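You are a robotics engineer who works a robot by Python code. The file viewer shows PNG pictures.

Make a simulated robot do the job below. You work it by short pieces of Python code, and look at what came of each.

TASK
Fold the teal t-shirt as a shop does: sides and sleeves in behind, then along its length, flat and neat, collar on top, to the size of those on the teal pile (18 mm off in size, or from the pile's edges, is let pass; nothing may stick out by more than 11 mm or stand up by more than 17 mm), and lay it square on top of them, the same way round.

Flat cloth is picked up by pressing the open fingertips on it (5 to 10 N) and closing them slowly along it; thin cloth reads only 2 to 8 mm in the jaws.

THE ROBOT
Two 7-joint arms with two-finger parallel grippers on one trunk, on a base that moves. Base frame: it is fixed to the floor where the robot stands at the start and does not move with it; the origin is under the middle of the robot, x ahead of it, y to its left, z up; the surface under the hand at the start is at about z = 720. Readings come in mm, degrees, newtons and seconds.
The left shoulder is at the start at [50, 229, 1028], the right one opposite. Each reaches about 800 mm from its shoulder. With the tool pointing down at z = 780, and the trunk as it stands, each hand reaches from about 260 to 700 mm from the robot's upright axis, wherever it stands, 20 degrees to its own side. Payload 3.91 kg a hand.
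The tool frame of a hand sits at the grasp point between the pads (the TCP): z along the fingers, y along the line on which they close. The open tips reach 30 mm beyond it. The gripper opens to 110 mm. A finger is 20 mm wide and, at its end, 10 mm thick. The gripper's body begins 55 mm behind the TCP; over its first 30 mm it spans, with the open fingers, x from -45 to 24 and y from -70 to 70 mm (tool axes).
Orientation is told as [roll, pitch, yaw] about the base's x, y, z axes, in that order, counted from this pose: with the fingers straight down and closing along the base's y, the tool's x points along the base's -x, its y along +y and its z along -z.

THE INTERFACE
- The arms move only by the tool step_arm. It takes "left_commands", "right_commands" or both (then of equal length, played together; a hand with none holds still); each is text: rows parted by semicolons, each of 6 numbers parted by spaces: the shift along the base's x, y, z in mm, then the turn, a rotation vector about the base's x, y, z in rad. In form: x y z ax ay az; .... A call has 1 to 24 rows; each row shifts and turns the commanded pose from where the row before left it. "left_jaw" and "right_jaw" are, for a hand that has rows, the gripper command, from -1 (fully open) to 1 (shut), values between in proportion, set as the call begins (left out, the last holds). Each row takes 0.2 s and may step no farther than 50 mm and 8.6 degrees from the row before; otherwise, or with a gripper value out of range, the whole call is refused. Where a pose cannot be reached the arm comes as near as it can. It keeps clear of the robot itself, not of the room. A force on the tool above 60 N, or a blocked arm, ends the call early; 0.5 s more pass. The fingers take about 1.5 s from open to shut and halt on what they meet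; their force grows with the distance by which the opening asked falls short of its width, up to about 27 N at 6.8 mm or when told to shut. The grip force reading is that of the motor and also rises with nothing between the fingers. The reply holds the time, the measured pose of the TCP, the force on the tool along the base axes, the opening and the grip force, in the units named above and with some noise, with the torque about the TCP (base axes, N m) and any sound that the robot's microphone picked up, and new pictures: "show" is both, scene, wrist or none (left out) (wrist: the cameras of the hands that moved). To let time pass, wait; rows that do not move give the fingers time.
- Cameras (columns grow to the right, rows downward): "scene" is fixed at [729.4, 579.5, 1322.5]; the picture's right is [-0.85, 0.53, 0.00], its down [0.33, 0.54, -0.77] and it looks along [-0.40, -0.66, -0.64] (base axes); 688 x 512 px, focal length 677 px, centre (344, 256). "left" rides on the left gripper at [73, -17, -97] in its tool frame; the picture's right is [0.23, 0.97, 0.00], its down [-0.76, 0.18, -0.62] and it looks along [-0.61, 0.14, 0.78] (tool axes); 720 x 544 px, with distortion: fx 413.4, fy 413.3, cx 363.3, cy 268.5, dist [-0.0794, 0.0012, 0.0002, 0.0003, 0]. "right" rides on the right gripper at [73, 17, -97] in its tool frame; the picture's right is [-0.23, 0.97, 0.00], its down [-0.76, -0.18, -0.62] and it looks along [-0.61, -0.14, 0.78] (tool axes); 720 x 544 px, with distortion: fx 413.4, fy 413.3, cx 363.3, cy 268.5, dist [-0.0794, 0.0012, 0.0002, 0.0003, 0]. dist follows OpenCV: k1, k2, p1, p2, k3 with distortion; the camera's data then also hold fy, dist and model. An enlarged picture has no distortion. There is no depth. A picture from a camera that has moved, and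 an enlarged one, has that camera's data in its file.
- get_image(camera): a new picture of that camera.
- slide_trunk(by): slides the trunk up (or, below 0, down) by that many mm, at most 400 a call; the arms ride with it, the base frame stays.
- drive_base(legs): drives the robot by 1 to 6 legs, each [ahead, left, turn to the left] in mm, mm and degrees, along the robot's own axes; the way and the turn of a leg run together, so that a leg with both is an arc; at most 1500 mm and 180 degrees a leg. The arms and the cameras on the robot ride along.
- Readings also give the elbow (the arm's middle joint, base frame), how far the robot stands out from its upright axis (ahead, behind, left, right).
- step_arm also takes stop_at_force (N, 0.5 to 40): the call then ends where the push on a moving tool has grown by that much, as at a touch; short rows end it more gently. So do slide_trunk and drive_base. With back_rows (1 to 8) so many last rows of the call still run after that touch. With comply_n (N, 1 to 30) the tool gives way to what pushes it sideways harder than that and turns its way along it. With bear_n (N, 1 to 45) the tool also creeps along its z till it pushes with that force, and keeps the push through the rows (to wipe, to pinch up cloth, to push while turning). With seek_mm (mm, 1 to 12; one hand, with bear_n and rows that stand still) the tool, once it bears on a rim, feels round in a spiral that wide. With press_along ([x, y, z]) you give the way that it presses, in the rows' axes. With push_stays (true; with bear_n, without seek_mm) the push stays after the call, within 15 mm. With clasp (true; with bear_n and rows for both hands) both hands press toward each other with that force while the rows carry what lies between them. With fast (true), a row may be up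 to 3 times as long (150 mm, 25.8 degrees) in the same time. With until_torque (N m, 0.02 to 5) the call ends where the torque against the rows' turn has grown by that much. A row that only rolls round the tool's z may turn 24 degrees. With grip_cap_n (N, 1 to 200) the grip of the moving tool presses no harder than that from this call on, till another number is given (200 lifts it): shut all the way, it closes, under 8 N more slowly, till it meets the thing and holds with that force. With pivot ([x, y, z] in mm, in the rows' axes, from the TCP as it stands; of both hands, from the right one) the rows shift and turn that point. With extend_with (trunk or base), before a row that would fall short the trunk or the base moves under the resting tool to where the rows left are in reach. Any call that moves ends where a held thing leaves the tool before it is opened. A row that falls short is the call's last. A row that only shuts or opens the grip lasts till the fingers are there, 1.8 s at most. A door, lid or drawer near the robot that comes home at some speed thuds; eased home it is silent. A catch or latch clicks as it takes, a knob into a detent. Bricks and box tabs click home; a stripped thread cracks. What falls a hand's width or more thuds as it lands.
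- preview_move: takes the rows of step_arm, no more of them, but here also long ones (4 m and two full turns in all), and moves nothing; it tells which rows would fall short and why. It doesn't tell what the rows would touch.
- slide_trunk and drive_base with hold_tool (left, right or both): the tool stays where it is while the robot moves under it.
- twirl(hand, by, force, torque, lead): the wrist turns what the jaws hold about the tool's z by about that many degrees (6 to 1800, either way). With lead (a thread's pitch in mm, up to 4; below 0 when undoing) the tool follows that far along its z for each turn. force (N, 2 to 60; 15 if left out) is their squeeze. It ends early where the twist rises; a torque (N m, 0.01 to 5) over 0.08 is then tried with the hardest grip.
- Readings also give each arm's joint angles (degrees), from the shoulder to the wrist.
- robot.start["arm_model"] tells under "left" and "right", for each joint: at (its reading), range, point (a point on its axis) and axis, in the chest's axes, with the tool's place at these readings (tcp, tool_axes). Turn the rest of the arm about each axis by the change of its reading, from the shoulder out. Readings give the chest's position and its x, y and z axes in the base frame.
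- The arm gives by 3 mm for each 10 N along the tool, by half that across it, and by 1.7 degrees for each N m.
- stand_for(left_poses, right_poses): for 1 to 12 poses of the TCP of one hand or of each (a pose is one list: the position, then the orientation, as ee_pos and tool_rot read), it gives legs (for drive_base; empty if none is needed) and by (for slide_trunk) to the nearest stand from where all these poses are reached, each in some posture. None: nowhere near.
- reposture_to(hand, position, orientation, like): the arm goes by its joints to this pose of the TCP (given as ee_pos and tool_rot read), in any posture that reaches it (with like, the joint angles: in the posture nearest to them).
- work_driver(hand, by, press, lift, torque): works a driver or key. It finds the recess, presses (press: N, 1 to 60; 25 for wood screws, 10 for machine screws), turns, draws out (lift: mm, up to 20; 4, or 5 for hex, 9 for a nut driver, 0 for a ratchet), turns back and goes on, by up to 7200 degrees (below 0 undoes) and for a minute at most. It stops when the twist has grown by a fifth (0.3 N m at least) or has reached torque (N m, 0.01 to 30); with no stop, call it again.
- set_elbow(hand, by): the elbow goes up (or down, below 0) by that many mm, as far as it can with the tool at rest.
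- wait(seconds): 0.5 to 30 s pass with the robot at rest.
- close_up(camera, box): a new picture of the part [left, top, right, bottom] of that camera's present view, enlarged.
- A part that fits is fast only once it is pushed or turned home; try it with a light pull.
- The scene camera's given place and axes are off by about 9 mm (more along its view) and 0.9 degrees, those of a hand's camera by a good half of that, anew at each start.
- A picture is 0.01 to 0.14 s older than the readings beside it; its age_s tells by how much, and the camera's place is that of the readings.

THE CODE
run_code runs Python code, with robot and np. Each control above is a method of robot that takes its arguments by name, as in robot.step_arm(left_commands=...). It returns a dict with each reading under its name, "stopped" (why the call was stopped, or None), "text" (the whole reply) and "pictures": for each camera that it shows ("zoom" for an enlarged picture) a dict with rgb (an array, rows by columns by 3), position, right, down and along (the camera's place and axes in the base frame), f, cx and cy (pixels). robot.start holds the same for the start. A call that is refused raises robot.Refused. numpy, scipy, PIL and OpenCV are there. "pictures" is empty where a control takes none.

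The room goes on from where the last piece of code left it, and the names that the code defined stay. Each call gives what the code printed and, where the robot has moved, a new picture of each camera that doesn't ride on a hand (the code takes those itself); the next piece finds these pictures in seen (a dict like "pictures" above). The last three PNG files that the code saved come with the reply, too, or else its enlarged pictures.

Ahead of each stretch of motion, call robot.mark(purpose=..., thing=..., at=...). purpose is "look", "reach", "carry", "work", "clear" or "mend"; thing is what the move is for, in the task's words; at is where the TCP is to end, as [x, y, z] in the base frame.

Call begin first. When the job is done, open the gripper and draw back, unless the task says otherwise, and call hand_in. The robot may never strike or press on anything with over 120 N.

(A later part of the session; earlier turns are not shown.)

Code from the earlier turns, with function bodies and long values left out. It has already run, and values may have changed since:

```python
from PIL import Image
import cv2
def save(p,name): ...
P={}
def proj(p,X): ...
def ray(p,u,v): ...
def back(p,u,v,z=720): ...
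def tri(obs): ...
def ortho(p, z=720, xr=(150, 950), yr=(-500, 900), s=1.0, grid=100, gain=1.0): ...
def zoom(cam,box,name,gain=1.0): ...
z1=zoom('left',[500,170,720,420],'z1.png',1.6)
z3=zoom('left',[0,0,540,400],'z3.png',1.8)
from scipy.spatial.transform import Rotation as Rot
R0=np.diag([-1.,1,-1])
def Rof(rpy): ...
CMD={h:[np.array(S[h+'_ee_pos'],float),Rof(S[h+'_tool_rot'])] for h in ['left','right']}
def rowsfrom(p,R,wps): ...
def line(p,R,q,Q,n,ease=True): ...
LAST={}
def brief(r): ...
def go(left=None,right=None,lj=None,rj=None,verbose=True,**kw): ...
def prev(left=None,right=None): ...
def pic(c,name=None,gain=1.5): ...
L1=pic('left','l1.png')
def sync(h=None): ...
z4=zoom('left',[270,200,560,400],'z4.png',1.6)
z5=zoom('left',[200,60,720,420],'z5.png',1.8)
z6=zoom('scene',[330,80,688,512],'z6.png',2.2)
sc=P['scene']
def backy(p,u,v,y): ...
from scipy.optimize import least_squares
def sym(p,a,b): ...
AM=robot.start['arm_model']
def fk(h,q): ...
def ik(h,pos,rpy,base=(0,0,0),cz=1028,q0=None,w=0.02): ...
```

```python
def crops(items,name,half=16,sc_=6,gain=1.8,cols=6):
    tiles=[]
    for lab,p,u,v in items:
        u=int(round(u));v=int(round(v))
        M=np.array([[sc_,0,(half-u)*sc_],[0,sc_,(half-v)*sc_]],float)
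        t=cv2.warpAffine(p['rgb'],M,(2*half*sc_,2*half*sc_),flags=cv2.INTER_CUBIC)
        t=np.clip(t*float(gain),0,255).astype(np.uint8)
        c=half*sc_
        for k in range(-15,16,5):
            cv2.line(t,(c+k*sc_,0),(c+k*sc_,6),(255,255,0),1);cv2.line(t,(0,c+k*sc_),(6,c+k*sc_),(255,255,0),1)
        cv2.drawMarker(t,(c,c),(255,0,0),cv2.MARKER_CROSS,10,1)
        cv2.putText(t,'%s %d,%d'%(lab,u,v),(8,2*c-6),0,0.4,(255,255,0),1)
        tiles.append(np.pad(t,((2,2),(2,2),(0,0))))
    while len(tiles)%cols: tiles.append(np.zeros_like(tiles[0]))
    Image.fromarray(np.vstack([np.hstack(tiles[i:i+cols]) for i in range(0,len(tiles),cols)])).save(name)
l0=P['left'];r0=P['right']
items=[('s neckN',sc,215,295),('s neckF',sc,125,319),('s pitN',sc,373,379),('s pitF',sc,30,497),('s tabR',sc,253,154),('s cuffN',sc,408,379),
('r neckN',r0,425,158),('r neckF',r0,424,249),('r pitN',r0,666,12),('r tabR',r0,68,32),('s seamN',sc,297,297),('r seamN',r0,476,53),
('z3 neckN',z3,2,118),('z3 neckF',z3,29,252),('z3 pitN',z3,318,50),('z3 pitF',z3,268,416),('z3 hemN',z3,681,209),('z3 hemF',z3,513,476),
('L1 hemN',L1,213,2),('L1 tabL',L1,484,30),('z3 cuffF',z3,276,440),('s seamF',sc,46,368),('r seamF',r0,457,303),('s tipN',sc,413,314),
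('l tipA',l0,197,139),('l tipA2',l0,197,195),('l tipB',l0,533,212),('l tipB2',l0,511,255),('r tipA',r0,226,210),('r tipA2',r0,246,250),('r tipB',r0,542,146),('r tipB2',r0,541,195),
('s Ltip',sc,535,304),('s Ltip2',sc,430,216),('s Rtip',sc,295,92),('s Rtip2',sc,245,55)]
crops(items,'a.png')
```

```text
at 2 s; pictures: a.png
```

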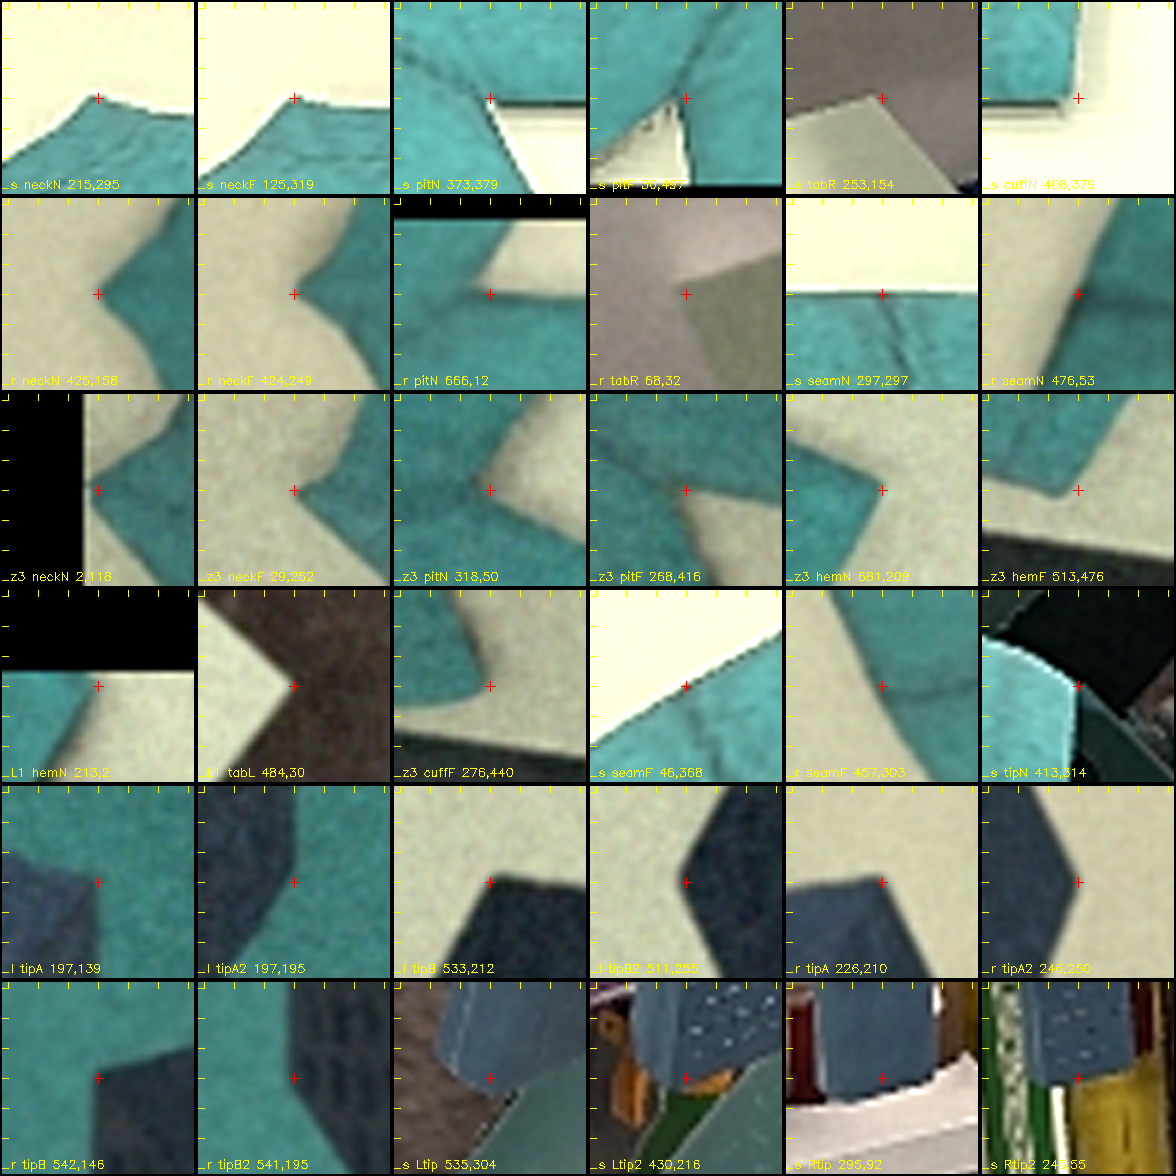

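```python
def corr(p,c):
    # c: 3 shifts along (right,down,along), 3 rotations (deg) about them
    q=dict(p); B=np.array([p['right'],p['down'],p['along']]).T
    U,_,Vt=np.linalg.svd(B);B=U@Vt
    q['position']=p['position']+B@c[:3]
    B2=B@Rot.from_rotvec(np.radians(c[3:])).as_matrix()
    q['right'],q['down'],q['along']=B2.T
    return q
OBS=[]
def add(cam,p,**k):
    for n,uv in k.items(): OBS.append((cam,p,n,np.array(uv,float)))
add('scene',sc,neckN=(214.3,294.6),neckF=(124.7,318.8),pitN=(372.3,379.5),pitF=(28.2,497.3),tabR=(251.7,153.6),seamN=(296.5,296.8),seamF=(44.8,369))
add('right',r0,neckN=(424.8,158),neckF=(424,248.5),pitN=(662.8,11.3),tabR=(66.5,31),seamN=(475.8,53.5),seamF=(456,303.5))
add('left',z3,neckN=(0,117.3),neckF=(29,252),pitN=(316,51),pitF=(266.3,415.6),hemN=(681.3,207.8),hemF=(509.8,477.3))
add('left',z1,pr1=(507,315),pr2=(663,347),pr3=(585,406),stool=(483,93))
add('left',z4,pr1=(283,254),pr2=(471,350),pr3=(393,414))
add('left',z5,stool=(243,181))
ZP={n:723. for n in ['neckN','neckF','pitN','pitF','seamN','seamF','hemN','hemF']}; ZP['tabR']=720.
TIPS={'left':[((10,-55.1,30),(196.7,138.3)),((-10,-55.1,30),(197,192)),((10,55.1,30),(532.7,211)),((-10,55.1,30),(510,254.5))],
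'right':[((10,-55.1,30),(225.8,209)),((-10,-55.1,30),(246,249.8)),((10,55.1,30),(541.5,145)),((-10,55.1,30),(540.7,191))]}
def toolpt(h,t,S_=robot.start): return np.array(S_[h+'_ee_pos'])+Rof(S_[h+'_tool_rot']).as_matrix()@R0@np.array(t,float)
for h,p in [('left',l0),('right',r0)]:
    print([np.round(proj(p,toolpt(h,t))-uv,1) for t,uv in TIPS[h]])
def BA(zsig=3.):
    names=sorted({o[2] for o in OBS}); pics=[]
    for o in OBS:
        if o[0]!='scene':
            k=tuple(np.round(o[1]['position']/3))
            if k not in pics: pics.append(k)
    X0=[]
    for n in names:
        o=[o for o in OBS if o[2]==n][0]; X0.append(back(o[1],*o[3],ZP.get(n,760)))
    ci={'scene':0,'left':1,'right':2}
    def un(x): return x[:18].reshape(3,6),x[18:21],x[21:21+6*len(pics)].reshape(-1,6),x[21+6*len(pics):].reshape(-1,3)
    def f(x):
        C,g,E,X=un(x); r=[]
        for cam,p,n,uv in OBS:
            c=C[ci[cam]]
            if cam!='scene': c=c+E[pics.index(tuple(np.round(p['position']/3)))]
            r+=list((proj(corr(p,c),X[names.index(n)])-uv)/(0.8*max(1,p['f']/600)))
        for h,p in [('left',l0),('right',r0)]:
            for t,uv in TIPS[h]:
                t=np.array(t,float); t=t+[np.sign(t[0])*g[0],0,g[1]]
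                r+=list((proj(corr(p,C[ci[h]]),toolpt(h,t))-uv)/1.2)
        r+=list(C[0]/[6,6,9,.6,.6,.6])+list(C[1]/[3,3,4,.4,.4,.4])+list(C[2]/[3,3,4,.4,.4,.4])+list(g/[1,1.5,zsig])
        r+=list((E/[2,2,2,.2,.2,.2]).ravel())
        for n in names:
            if n in ZP: r.append((X[names.index(n)][2]-ZP[n]-g[2])/0.7)
        return np.array(r)
    s=least_squares(f,np.r_[np.zeros(21+6*len(pics)),np.ravel(X0)])
    C,g,E,X=un(s.x)
    print('cost',s.cost,'C',np.round(C,2),'g',np.round(g,2),'E',np.round(E,2))
    return dict(zip(ci,C)),dict(zip(names,X))
CAL,PT=BA()
for n in PT: print(n,np.round(PT[n],1))
```

```text
[array([ 6.6, 14.4]), array([ 6.4, 13. ]), array([-16.4,   6.8]), array([-16.3,   6. ])]
[array([-15.7,   6. ]), array([-13. ,   8.2]), array([-17.6,   2.8]), array([-16.7,   9.6])]
cost 18.49903657311149 C [[ 1.31 -0.91  7.44  0.08  0.7   0.14]
 [-2.04  1.89 10.23 -0.14  0.   -0.14]
 [-4.83  2.02 -0.08 -0.3  -0.27 -0.09]] g [-0.84 -0.71 -0.43] E [[-0.22  1.1   0.23 -0.06 -0.05  0.13]
 [-0.27  2.51  1.8  -0.21 -0.09 -0.  ]
 [ 2.15 -2.54 -1.63  0.18  0.15  0.09]]
hemF [831.8 402.9 722.6]
hemN [471.3 457.6 722.6]
neckF [632.5 -73.3 722.8]
neckN [519.9 -56.2 722.7]
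pitF [789.1 114.5 722.7]
pitN [426.5 168.7 722.5]
pr1 [630.4 733.6 761.2]
pr2 [636.  853.8 757.9]
pr3 [700.3 853.8 755. ]
seamF [735.3 -43.8 722.2]
seamN [431.3   3.1 722.4]
stool [515.7 657.1 718.1]
tabR [ 321.  -349.8  719.6]
at 2 s; pictures: none, as the robot has not moved
```

```python
def C_(cam,p): return corr(p,CAL[cam])
Image.fromarray(ortho(C_('left',z4),z=757,xr=(480,860),yr=(600,1000),s=2,grid=50,gain=1.6)).save('a.png')
cN=(PT['neckN']+PT['neckF'])/2; cP=(PT['pitN']+PT['pitF'])/2; cH=(PT['hemN']+PT['hemF'])/2
ev=cH-cN; ev[2]=0; Ls=np.linalg.norm(ev); ev/=Ls; eu=np.array([ev[1],-ev[0],0]); O=cN.copy(); O[2]=0
print('len',Ls,'ang',np.degrees(np.arctan2(eu[1],eu[0])),O)
def uv(X): d=np.array(X)-O; return np.round([d@eu,d@ev],1)
def W(u,v,z): return O+eu*u+ev*v+[0,0,z]
for n in ['neckN','neckF','seamN','seamF','pitN','pitF','hemN','hemF']: print(n,uv(PT[n]))
s_=C_('scene',sc)
print('cuffN',uv(back(s_,407,379.7,723)),back(s_,407,379.7,723),'tipN',uv(back(s_,413,314,715)),back(s_,413,314,715),'cuffF',uv(back(C_('left',z3),275,442,723)))
print('table edge',back(s_,251.7,153.6,720),back(s_,565,511,720),back(C_('left',L1),484,29.5,720))
def orthoS(p,z=723,ur=(-320,320),vr=(-80,600),s=1.4,gain=1.4,grid=50):
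    us=np.arange(ur[1],ur[0],-1/s); vs=np.arange(vr[1],vr[0],-1/s)
    U,V=np.meshgrid(us,vs,indexing='ij')
    X=O+U[...,None]*eu+V[...,None]*ev+np.array([0,0,z])
    q=np.nan_to_num(proj(p,X),nan=-99).astype(np.float32)
    im=cv2.remap(p['rgb'],q[...,0],q[...,1],cv2.INTER_CUBIC); im=np.clip(im*float(gain),0,255).astype(np.uint8).copy()
    ov=im.copy()
    for x in range(int(np.ceil(ur[0]/grid))*grid,int(ur[1]),grid):
        r=int(round((ur[1]-x)*s)); cv2.line(ov,(0,r),(im.shape[1],r),(255,255,0),1)
        for I in (im,ov): cv2.putText(I,str(x),(2,r-2),0,0.4,(255,60,0),1)
    for y in range(int(np.ceil(vr[0]/grid))*grid,int(vr[1]),grid):
        c=int(round((vr[1]-y)*s)); cv2.line(ov,(c,0),(c,im.shape[0]),(255,255,0),1)
        for I in (im,ov): cv2.putText(I,str(y),(c+2,12),0,0.4,(255,60,0),1)
    return cv2.addWeighted(im,0.75,ov,0.25,0)
Image.fromarray(orthoS(s_)).save('b.png')
```

```text
len 500.69445357237424 ang -8.658646995422858 [576.15389351 -64.73934703   0.        ]
neckN [-56.9  -0. ]
neckF [56.9  0. ]
seamN [-153.4   45.3]
seamF [154.2  44.6]
pitN [-183.1  208.2]
pitF [183.6 209.2]
hemN [-182.3  500.6]
hemF [182.3 500.8]
cuffN [-219.2  224.6] [393.22197655 190.27449252 723.        ] tipN [-280.   126.6] [318.41798083 102.54637354 715.        ] cuffF [216.8 222.8]
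table edge [ 321.23725999 -349.99595029  720.        ] [359.56749157 398.68607477 720.        ] [372.11235114 658.88884377 720.        ]
at 2 s; pictures: a.png, b.png
```

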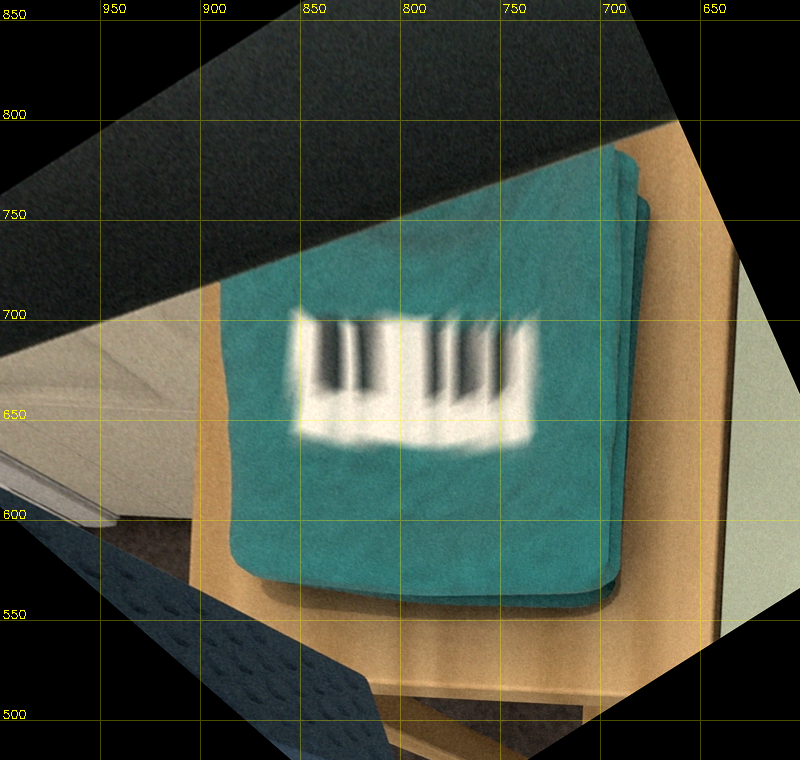

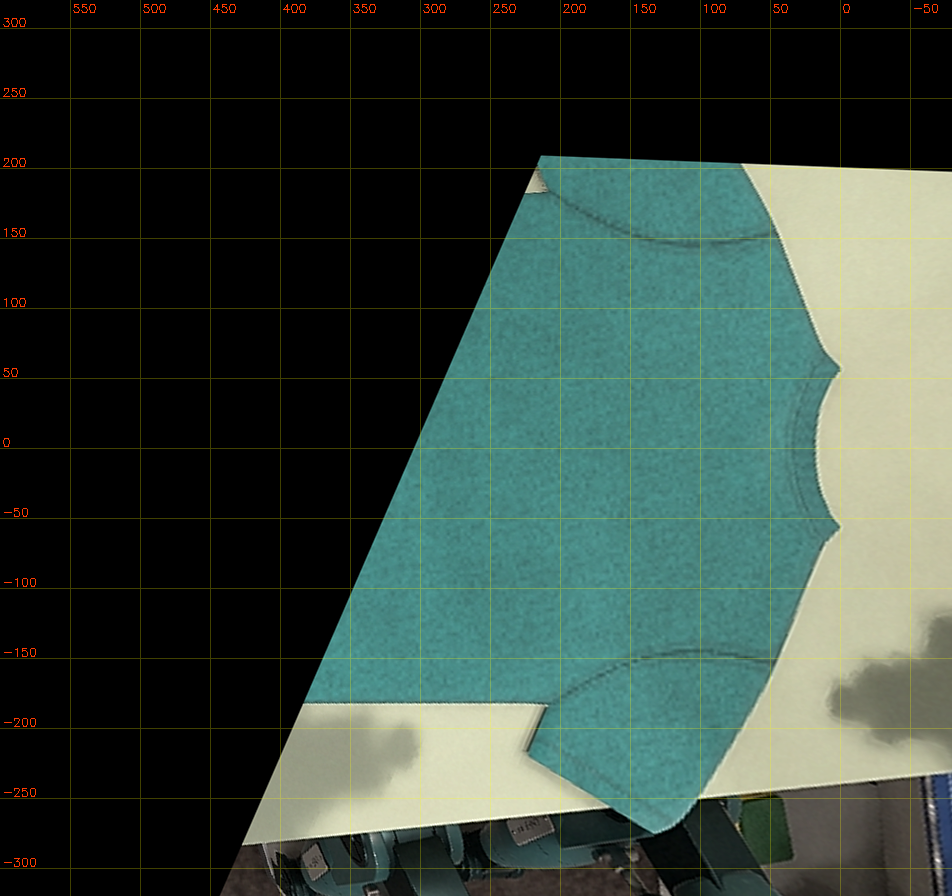

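```python
for base in [(40,235,0),(70,235,0)]:
    print(base)
    for nm,h,p,rpy in [('R0','right',W(-252,131,752),[0,0,-86]),('Rm','right',W(-100,131,900),[0,0,-98]),('R1','right',W(45,133,760),[0,0,-111]),
                   ('L0','left',W(-160,478,752),[0,0,36]),('L1','left',W(-45,468,760),[0,0,126])]:
        print(nm,np.round(p),ik(h,p,rpy,base))
for base in [(200,245,0),(185,260,6)]:
    print(base)
    for nm,h,p,rpy in [('R0','right',W(252,131,752),[0,0,-111]),('R1','right',W(-45,133,760),[0,0,-86]),
                   ('L0','left',W(160,478,752),[0,0,126]),('L1','left',W(45,468,760),[0,0,36])]:
        print(nm,np.round(p),ik(h,p,rpy,base))
```

```text
(40, 235, 0)
R0 [347. 103. 752.] (array([  85.,   43., -104.,  131., -105.,   79.,   -4.]), 0.0, array([ 329., -191., 1003.]))
Rm [497.  80. 900.] (array([ 114.,   37., -110.,  101.,  -72.,   82.,  -23.]), 0.0, array([ 329., -167., 1125.]))
R1 [641.  60. 760.] (array([  91.,   20., -111.,   55.,  -77.,   74.,  -36.]), 0.0, array([ 388.,  -83., 1029.]))
L0 [490. 432. 752.] (array([ 108.,   38., -130.,  103.,  -81.,   59.,  -86.]), 0.0, array([ 337.,  641., 1094.]))
L1 [602. 405. 760.] (array([ 109.,   15., -143.,   70.,  -50.,   56.,  -20.]), 0.0, array([ 382.,  533., 1109.]))
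(70, 235, 0)
R0 [347. 103. 752.] (array([  82.,   44., -103.,  137., -107.,   82.,    1.]), 0.0, array([ 355., -194.,  992.]))
Rm [497.  80. 900.] (array([ 115.,   40., -109.,  108.,  -73.,   82.,  -18.]), 0.0, array([ 349., -179., 1127.]))
R1 [641.  60. 760.] (array([  93.,   25., -112.,   68.,  -79.,   72.,  -29.]), 0.0, array([ 408., -110., 1037.]))
L0 [490. 432. 752.] (array([ 108.,   41., -130.,  110.,  -86.,   60.,  -81.]), 0.0, array([ 356.,  655., 1093.]))
L1 [602. 405. 760.] (array([ 113.,   16., -147.,   80.,  -50.,   50.,  -16.]), 0.0, array([ 403.,  539., 1131.]))
(200, 245, 0)
R0 [845.  27. 752.] (array([  86.,   12., -108.,   28.,  -75.,   78.,  -54.]), 0.0, array([ 556.,  -31., 1001.]))
R1 [552.  74. 760.] (array([  91.,   49., -107.,  125.,  -99.,   76.,  -17.]), 0.0, array([ 468., -205., 1025.]))
L0 [806. 384. 752.] (array([  99.,    8., -136.,   50.,  -51.,   64.,  -25.]), 0.0, array([ 557.,  504., 1061.]))
L1 [691. 391. 760.] (array([ 107.,   26., -129.,   91.,  -73.,   60.,  -89.]), 0.0, array([ 527.,  596., 1097.]))
(185, 260, 6)
R0 [845.  27. 752.] (array([  87.,   24., -109.,   36.,  -75.,   76.,  -52.]), 0.0, array([ 559.,  -39., 1008.]))
R1 [552.  74. 760.] (array([  92.,   60., -109.,  128., -100.,   76.,  -19.]), 0.0, array([ 457., -201., 1027.]))
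L0 [806. 384. 752.] (array([  85.,  -12., -125.,   11.,  -58.,   79.,  -39.]), 0.3, array([515., 444., 989.]))
L1 [691. 391. 760.] (array([ 103.,   14., -126.,   79.,  -68.,   62.,  -95.]), 0.0, array([ 503.,  582., 1086.]))
at 2 s; pictures: none, as the robot has not moved
```

```python
robot.mark(purpose='reach',thing='teal t-shirt',at=[450,151,1021])
r=robot.drive_base(legs=[[45,235,0]]); LAST.update(r); sync(); brief(r); print(r['robot x, y, heading'],r['stands out'])
L2=pic('left','a.png'); R2=pic('right','b.png')
z7=zoom('left',[190,120,530,400],'c.png',1.6)
```

```text
t=5.0 stopped=None
 left pos [ 480.8  814.8 1021.8] rot [-0.2 -0.1 18.9] F [-0.2  0.1  0. ] w 110.2 gf 0.1
 right pos [ 450.3  148.8 1021.6] rot [-0.4  0.   0.3] F [-0.1  0.2  0.1] w 110.2 gf 0.1
[42.2, 232.8, 0.1] [480.0, 300.0, 660.0, 420.0]
at 5 s; pictures: scene, a.png, b.png, c.png
```

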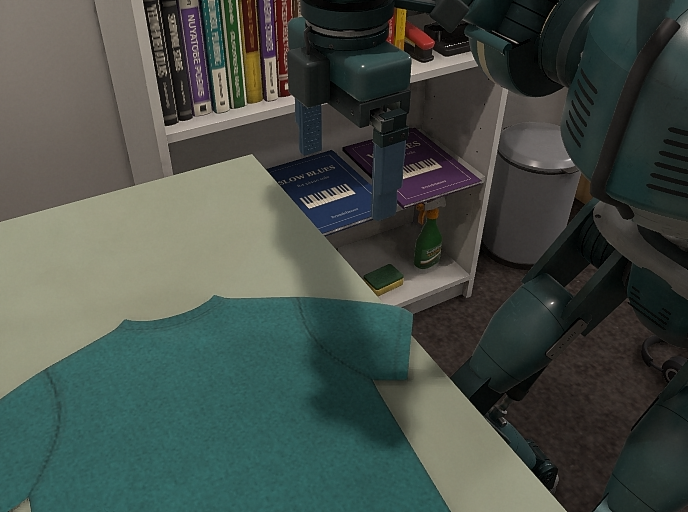

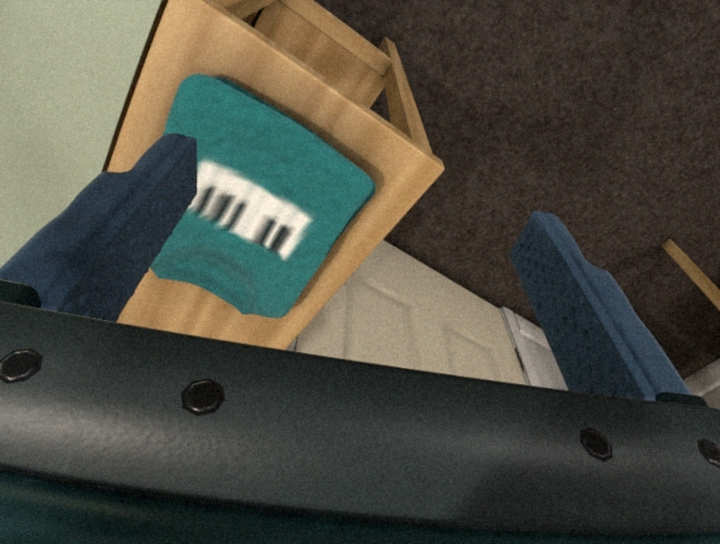

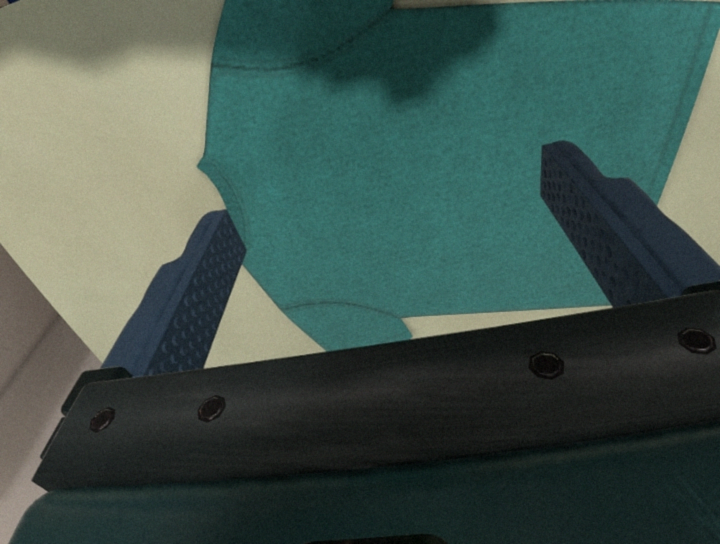

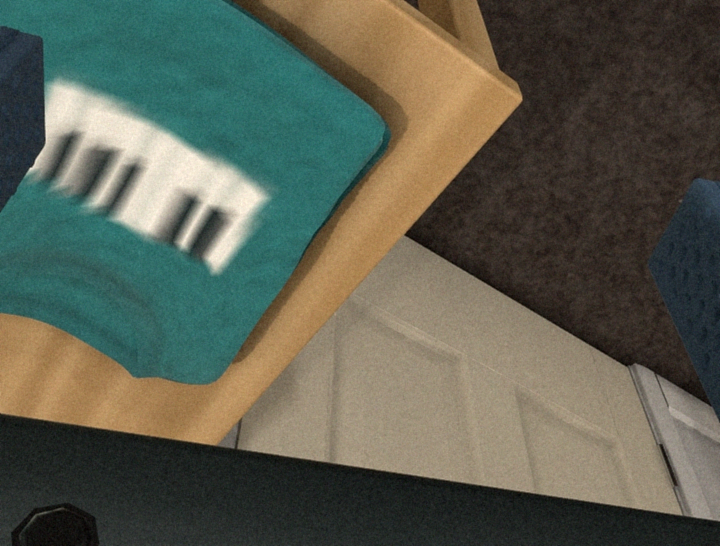

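```python
z8=zoom('left',[120,40,400,340],'c.png',1.6)
add('left',z7,pr1=(55,79),pr2=(272,196),pr3=(217,276))
add('right',R2,neckN=(196,164),pitN=(392,9),pitF=(400,317),seamF=(279,309),seamN=(211,66))
CAL,PT=BA()
for n in PT: print(n,np.round(PT[n],1))
cl=C_('left',L2)
print('wall',back(cl,385,240,0),back(cl,502,307,0),'stool',back(cl,444,167,719))
Image.fromarray(ortho(C_('left',z8),z=757,xr=(480,860),yr=(600,1000),s=2,grid=50,gain=1.6)).save('a.png')
Image.fromarray(orthoS(C_('right',R2),gain=1.7)).save('b.png')
```

```text
cost 27.801763536497702 C [[ 2.4  -1.84  7.64  0.02  0.67  0.14]
 [-1.94  1.89 10.33 -0.11 -0.04 -0.07]
 [-5.43  1.72  0.05 -0.38 -0.07 -0.04]] g [-0.84 -0.56  0.27] E [[-0.41  0.87  0.03 -0.01 -0.03  0.15]
 [ 0.17  2.64  1.42 -0.27 -0.05  0.02]
 [ 2.49 -1.85 -1.09  0.15  0.07  0.15]
 [ 0.25 -0.94 -0.37  0.09  0.04  0.01]
 [-0.46  0.65  1.14 -0.08  0.02 -0.  ]]
hemF [831.7 403.1 723.3]
hemN [471.4 458.3 723.3]
neckF [631.7 -72.2 723.5]
neckN [519.  -55.  723.3]
pitF [788.3 114.7 723.2]
pitN [426.1 169.8 723.2]
pr1 [631.2 734.  761.7]
pr2 [634.6 850.4 761.3]
pr3 [698.  849.1 759.6]
seamF [735.2 -42.4 723.2]
seamN [431.6   3.6 723.3]
stool [515.8 657.  719.7]
tabR [ 321.5 -347.6  720.3]
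wall [1043.07500853 1242.55964812    0.        ] [1061.62261092 1784.18908133    0.        ] stool [535.29611244 942.92642464 719.        ]
at 5 s; pictures: c.png, a.png, b.png
```

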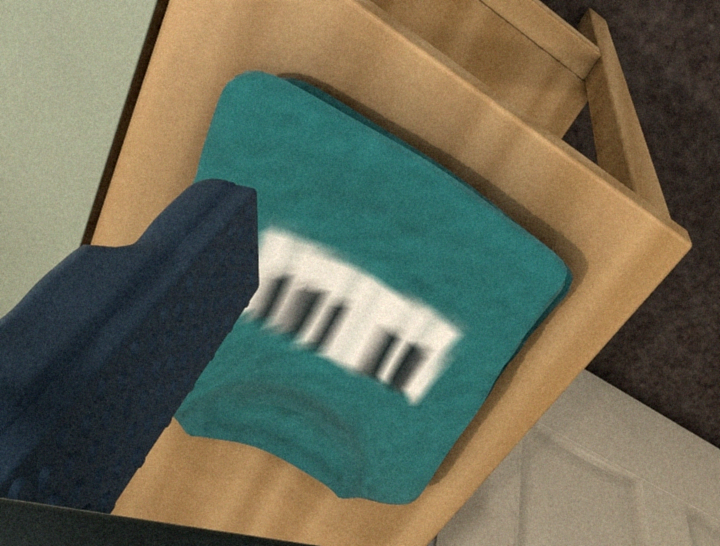

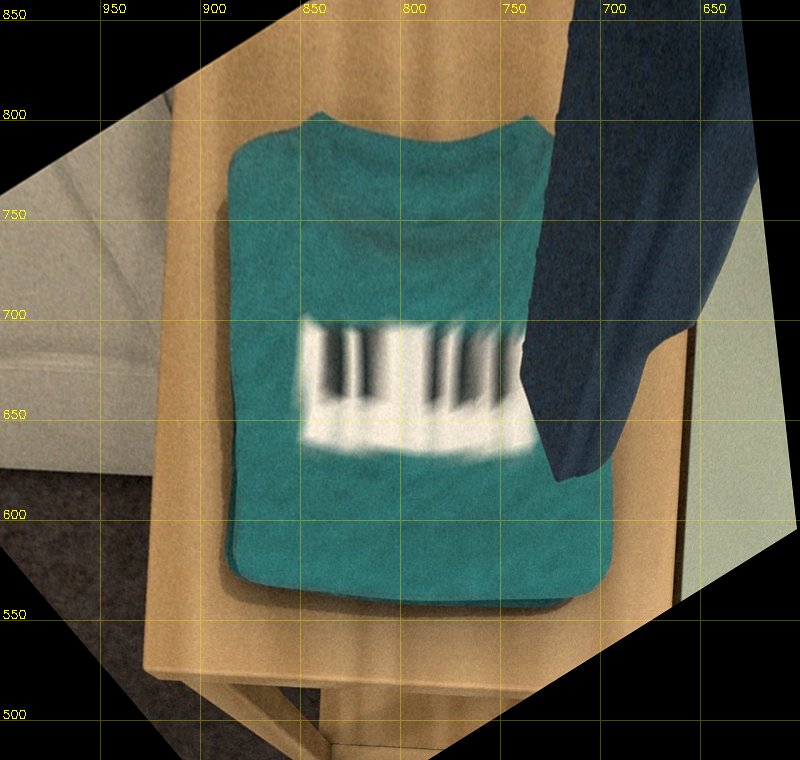

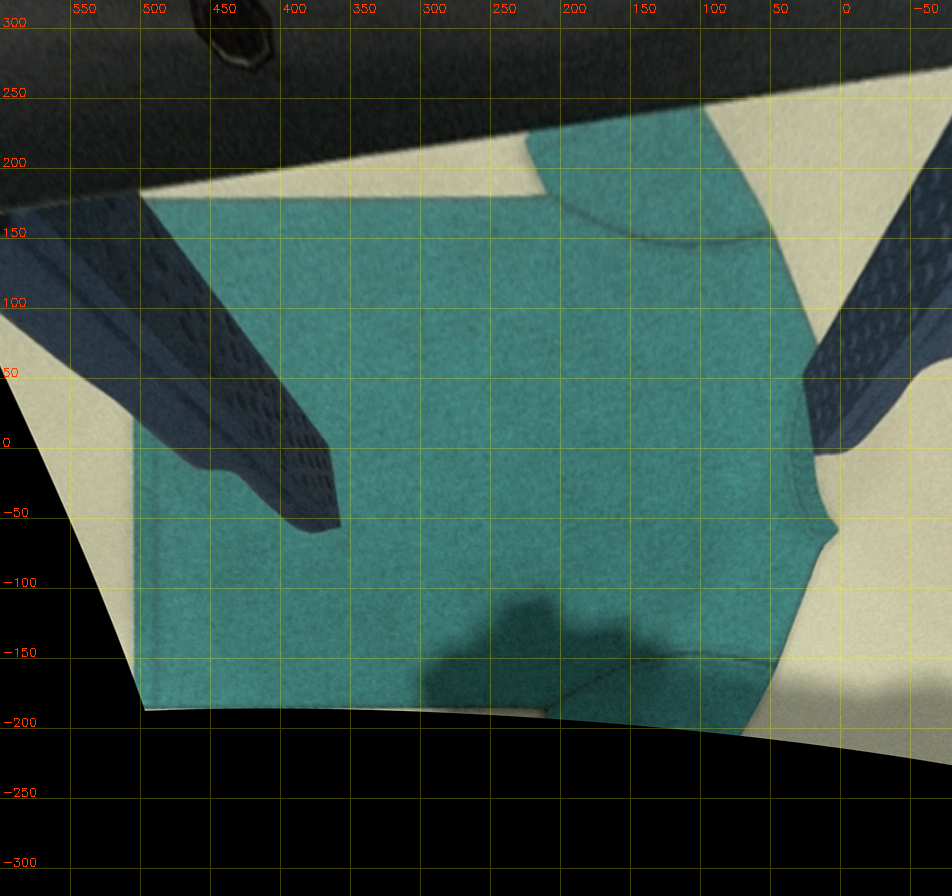

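```python
def jaw(w): return float(1-2*w/110.2)
ANG=np.degrees(np.arctan2(eu[1],eu[0]))
pl=W(-161,480,768); pr=W(-255,131,768)
wl=line(*CMD['left'],pl,[0,0,36.3],16); wr=line(*CMD['right'],pr,[0,0,-86],16)
t=prev(wl,wr); print(t)
if 'every row' in t:
    robot.mark(purpose='reach',thing='near hem corner and sleeve of the teal t-shirt',at=list(pr))
    r=go(wl,wr,jaw(37),jaw(37)); print(r['left_joint angles'],r['right_joint angles'])
    La=pic('left','a.png'); Ra=pic('right','b.png'); zs=zoom('scene',[300,200,500,400],'c.png',1.5)
```

```text
every row is in reach
t=8.8 stopped=None
 left pos [488.9 434.1 767.6] rot [ 0.  -0.2 36.1] F [-0.1  0.2  0.1] w 36.7 gf 0.1
 right pos [344.3 104.3 768. ] rot [  0.   -0.1 -85.9] F [ 0.2  0.1 -0.1] w 36.7 gf 0.0
[99.6, 44.4, -115.4, 105.5, -88.3, 70.3, -84.7] [102.4, 38.1, -118.9, 133.5, -97.5, 68.1, 0.3]
at 9 s; pictures: scene, a.png, b.png, c.png
```

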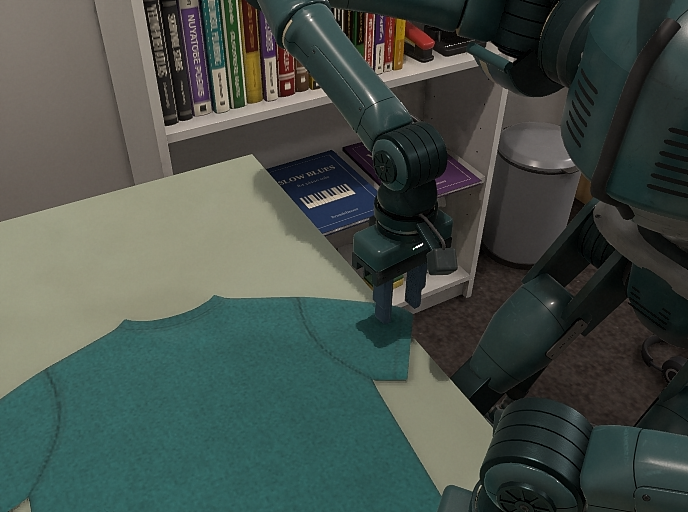

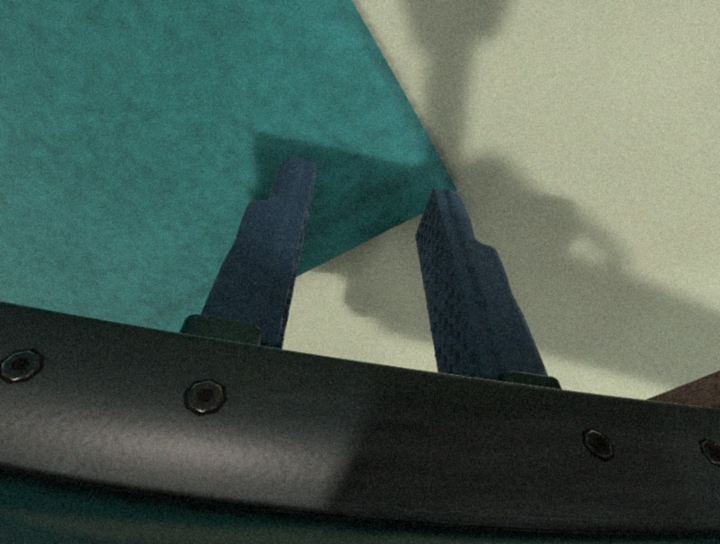

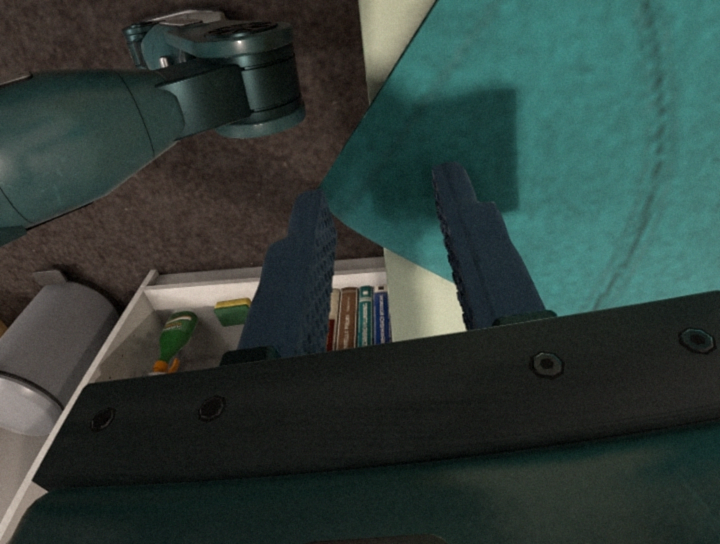

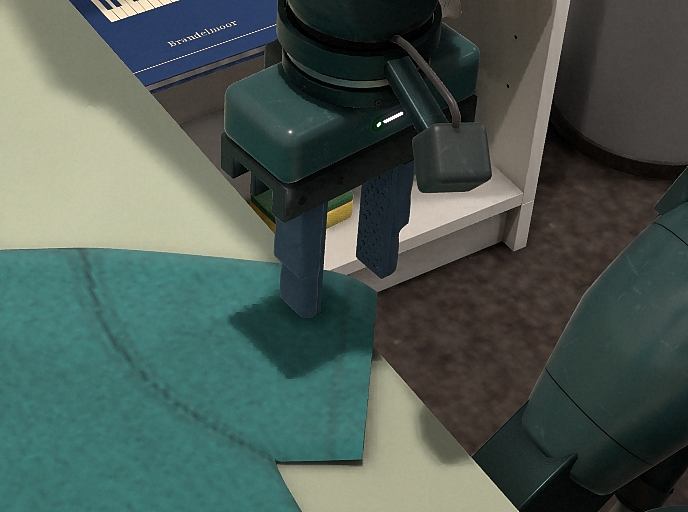

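```python
def foot(h,p,z=723,half=70,s=4,gain=1.6,pos=None,rot=None,w=None):
    c=np.array(LAST[h+'_ee_pos']) if pos is None else np.array(pos); Rm=Rof(LAST[h+'_tool_rot'] if rot is None else rot).as_matrix()@R0
    w=LAST[h+'_gripper_width'] if w is None else w
    cu,cv_=uv(c); ur=(int(cu-half),int(cu+half)); vr=(int(cv_-half),int(cv_+half))
    im=orthoS(p,z,ur,vr,s,gain,grid=20)
    for sg in (1,-1):
        pts=[uv(c+Rm@np.array([x,sg*y,30])) for x,y in [(10,w/2),(-10,w/2),(-10,w/2+10),(10,w/2+10)]]
        cv2.polylines(im,[np.array([[(vr[1]-b)*s,(ur[1]-a)*s] for a,b in pts]).astype(np.int32)],True,(255,0,0),1)
    return im
Image.fromarray(np.hstack([foot('left',C_('left',La)),foot('right',C_('right',Ra))])).save('a.png')
```

```text
at 9 s; pictures: a.png
```

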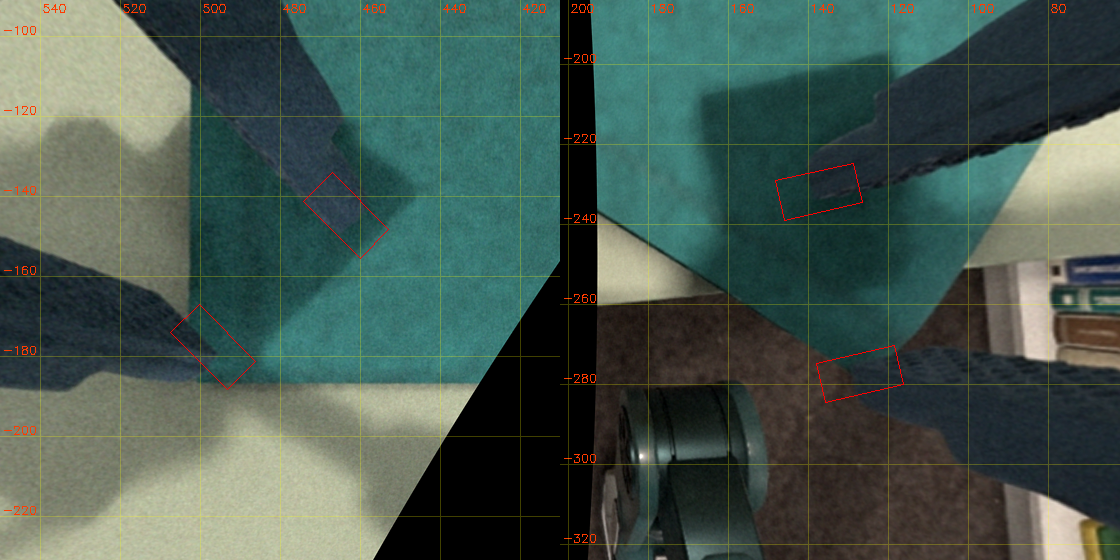

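```python
def rel(h,d,n=1,drot=(0,0,0),ease=False):
    p,R=CMD[h]; return line(p,R,p+np.array(d,float),Rot.from_rotvec(np.radians(drot))*R,n,ease)
robot.mark(purpose='reach',thing='near hem corner and sleeve of the teal t-shirt',at=list(W(-255,131,752)))
r=go(rel('left',[0,0,-7],7),rel('right',[0,0,-7],7),bear_n=7); print(r['text'])
```

```text
t=10.4 stopped=None
 left pos [489.2 433.9 754.5] rot [ 0.  -0.4 36.1] F [-1.4  1.7 11.2] w 36.7 gf 0.1
 right pos [343.6 104.5 754.5] rot [  0.5  -0.1 -85.9] F [-1.  -1.2 11.1] w 36.4 gf 0.0
clock: 10.4
left_ee_pos: [489.2, 433.9, 754.5]
left_tool_rot: [0.0, -0.4, 36.1]
left_contact_force: [-1.4, 1.7, 11.2]
left_torque: [0.1, 0.04, -0.01]
left_gripper_width: 36.7
left_finger_force: 0.1
left_joint angles: [97.9, 43.9, -115.8, 104.7, -89.8, 69.0, -84.5]
left_elbow: [329.0, 664.0, 1051.0]
right_ee_pos: [343.6, 104.5, 754.5]
right_tool_rot: [0.5, -0.1, -85.9]
right_contact_force: [-1.0, -1.2, 11.1]
right_torque: [-0.07, -0.22, -0.03]
right_gripper_width: 36.4
right_finger_force: 0.0
right_joint angles: [100.4, 37.6, -120.0, 133.0, -100.8, 67.3, 1.5]
right_elbow: [349.1, -170.9, 1064.0]
left joints allow a turn about the tool's z of: [80.0, -250.0]
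right joints allow a turn about the tool's z of: [170.0, -170.0]
trunk travel left (down, up): [-247.0, 256.0]
robot x, y, heading: [42.2, 233.0, 0.1]
stands out: [500.0, 300.0, 500.0, 470.0]
chest position: [43.4, 232.8, 1027.8]
chest axes: [[1.0, 0.0015, 0.0016], [-0.0015, 1.0, 0.0001], [-0.0016, -0.0001, 1.0]]
at 10 s; pictures: scene
```

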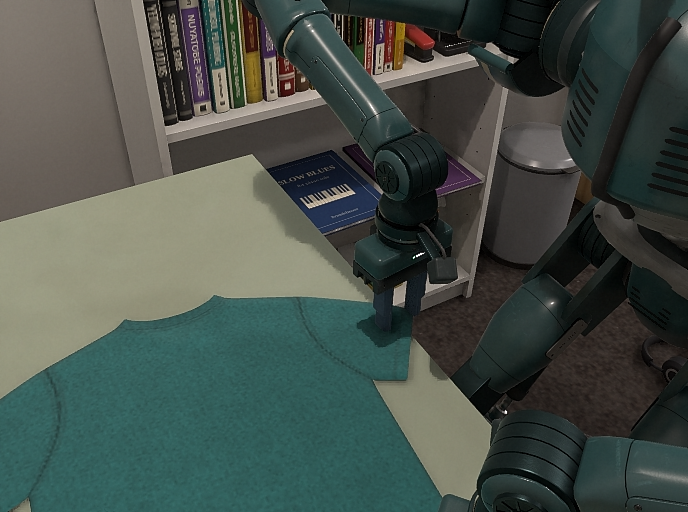

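```python
sync()
dr=np.array([np.cos(np.radians(4)),np.sin(np.radians(4)),0]); dl=np.array([np.cos(np.radians(-53.7)),np.sin(np.radians(-53.7)),0])
robot.mark(purpose='work',thing='near sleeve of the teal t-shirt',at=list(CMD['right'][0]+dr*38))
r=go(rel('left',dl*4,7),rel('right',dr*38,7),bear_n=6); sync()
La=pic('left','a.png'); Ra=pic('right','b.png'); zs=zoom('scene',[260,220,460,420],'c.png',1.5)
```

```text
t=12.4 stopped=None
 left pos [490.6 431.  754.6] rot [ 0.  -0.3 36.1] F [-0.7  1.9  6.1] w 36.7 gf 0.0
 right pos [380.5 107.3 755.5] rot [ -0.1   0.  -85.8] F [-1.8 -0.2  4.9] w 36.4 gf 0.1
at 13 s; pictures: scene, a.png, b.png, c.png
```

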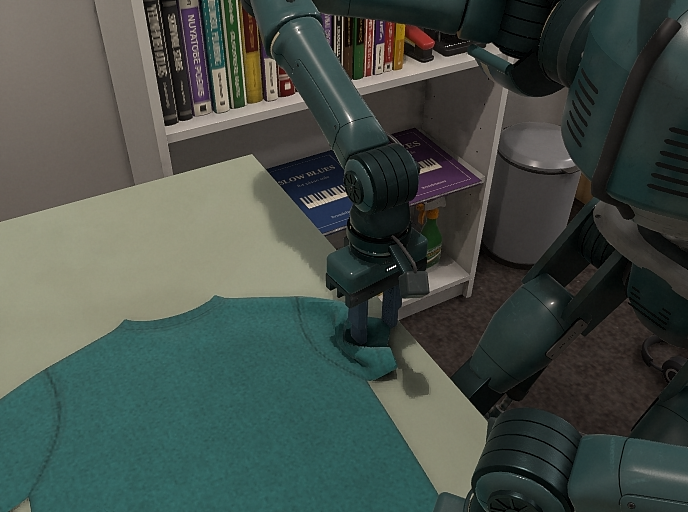

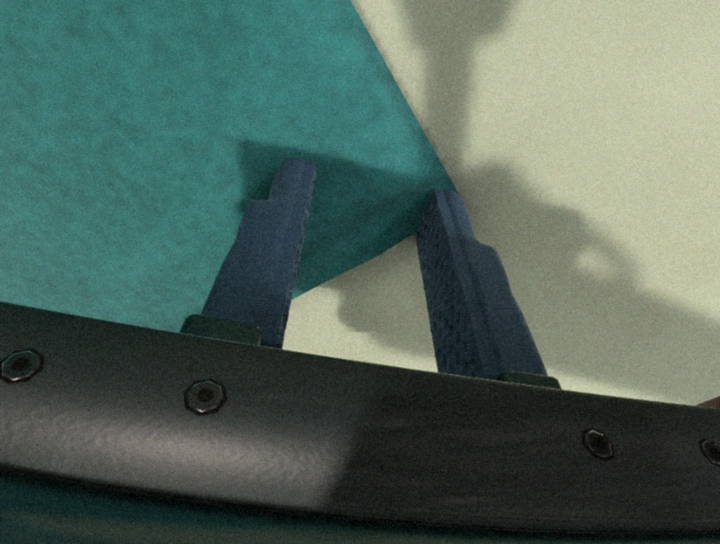

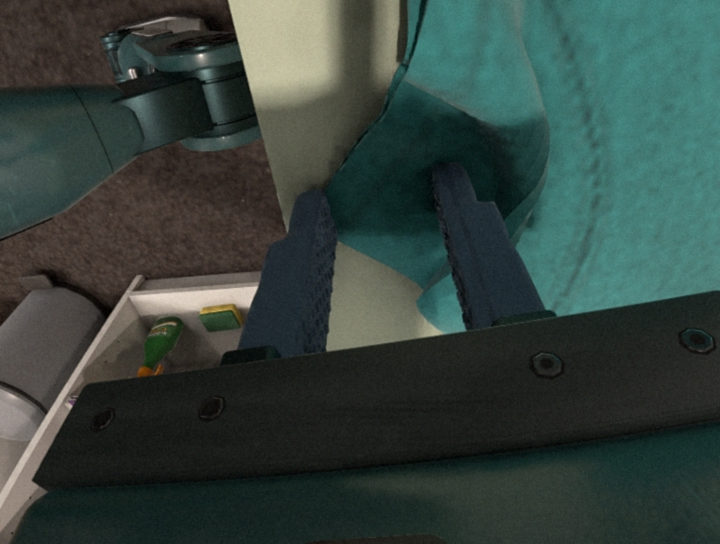

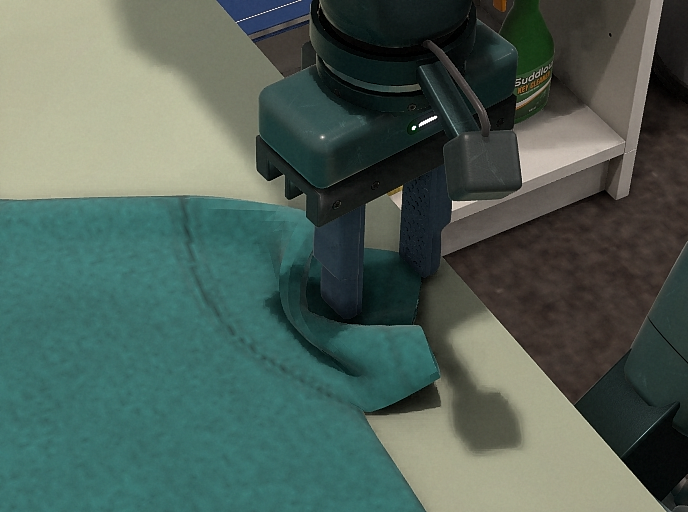

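```python
robot.mark(purpose='work',thing='pinch the near hem corner and sleeve',at=list(CMD['right'][0]+dr*6))
for w_,n in [(25,2),(13,2),(0,4)]:
    wl=rel('left',dl*5,2); wr=rel('right',dr*2,2)
    wl+= [wl[-1]]*(n-2); wr+=[wr[-1]]*(n-2)
    r=go(wl,wr,jaw(w_),jaw(w_),bear_n=7); sync()
La=pic('left','a.png'); Ra=pic('right','b.png'); zs=zoom('scene',[260,220,460,420],'c.png',1.5)
```

```text
t=13.8 stopped=None
 left pos [494.9 426.9 754.8] rot [-0.3 -0.1 36.1] F [-0.2 -0.2  6.5] w 25.6 gf 0.1
 right pos [383.1 107.6 755.6] rot [  0.2   0.2 -86.2] F [-0.5  0.   5.6] w 24.5 gf 0.6
t=14.7 stopped=None
 left pos [496.9 423.2 755. ] rot [-0.1 -0.3 36.1] F [-1.1  1.7  6.8] w 11.5 gf 0.6
 right pos [385.1 108.1 755.4] rot [  0.3   0.1 -86.1] F [-1.5 -0.1  7.5] w 11.2 gf 0.5
t=15.7 stopped=None
 left pos [500.1 419.3 754.8] rot [-0.1 -0.3 36.2] F [-1.   1.7  6.6] w 2.9 gf 4.5
 right pos [386.5 108.1 755.7] rot [  0.2  -0.1 -86.1] F [-1.9 -0.2  7.7] w 3.6 gf 5.3
at 16 s; pictures: scene, a.png, b.png, c.png
```

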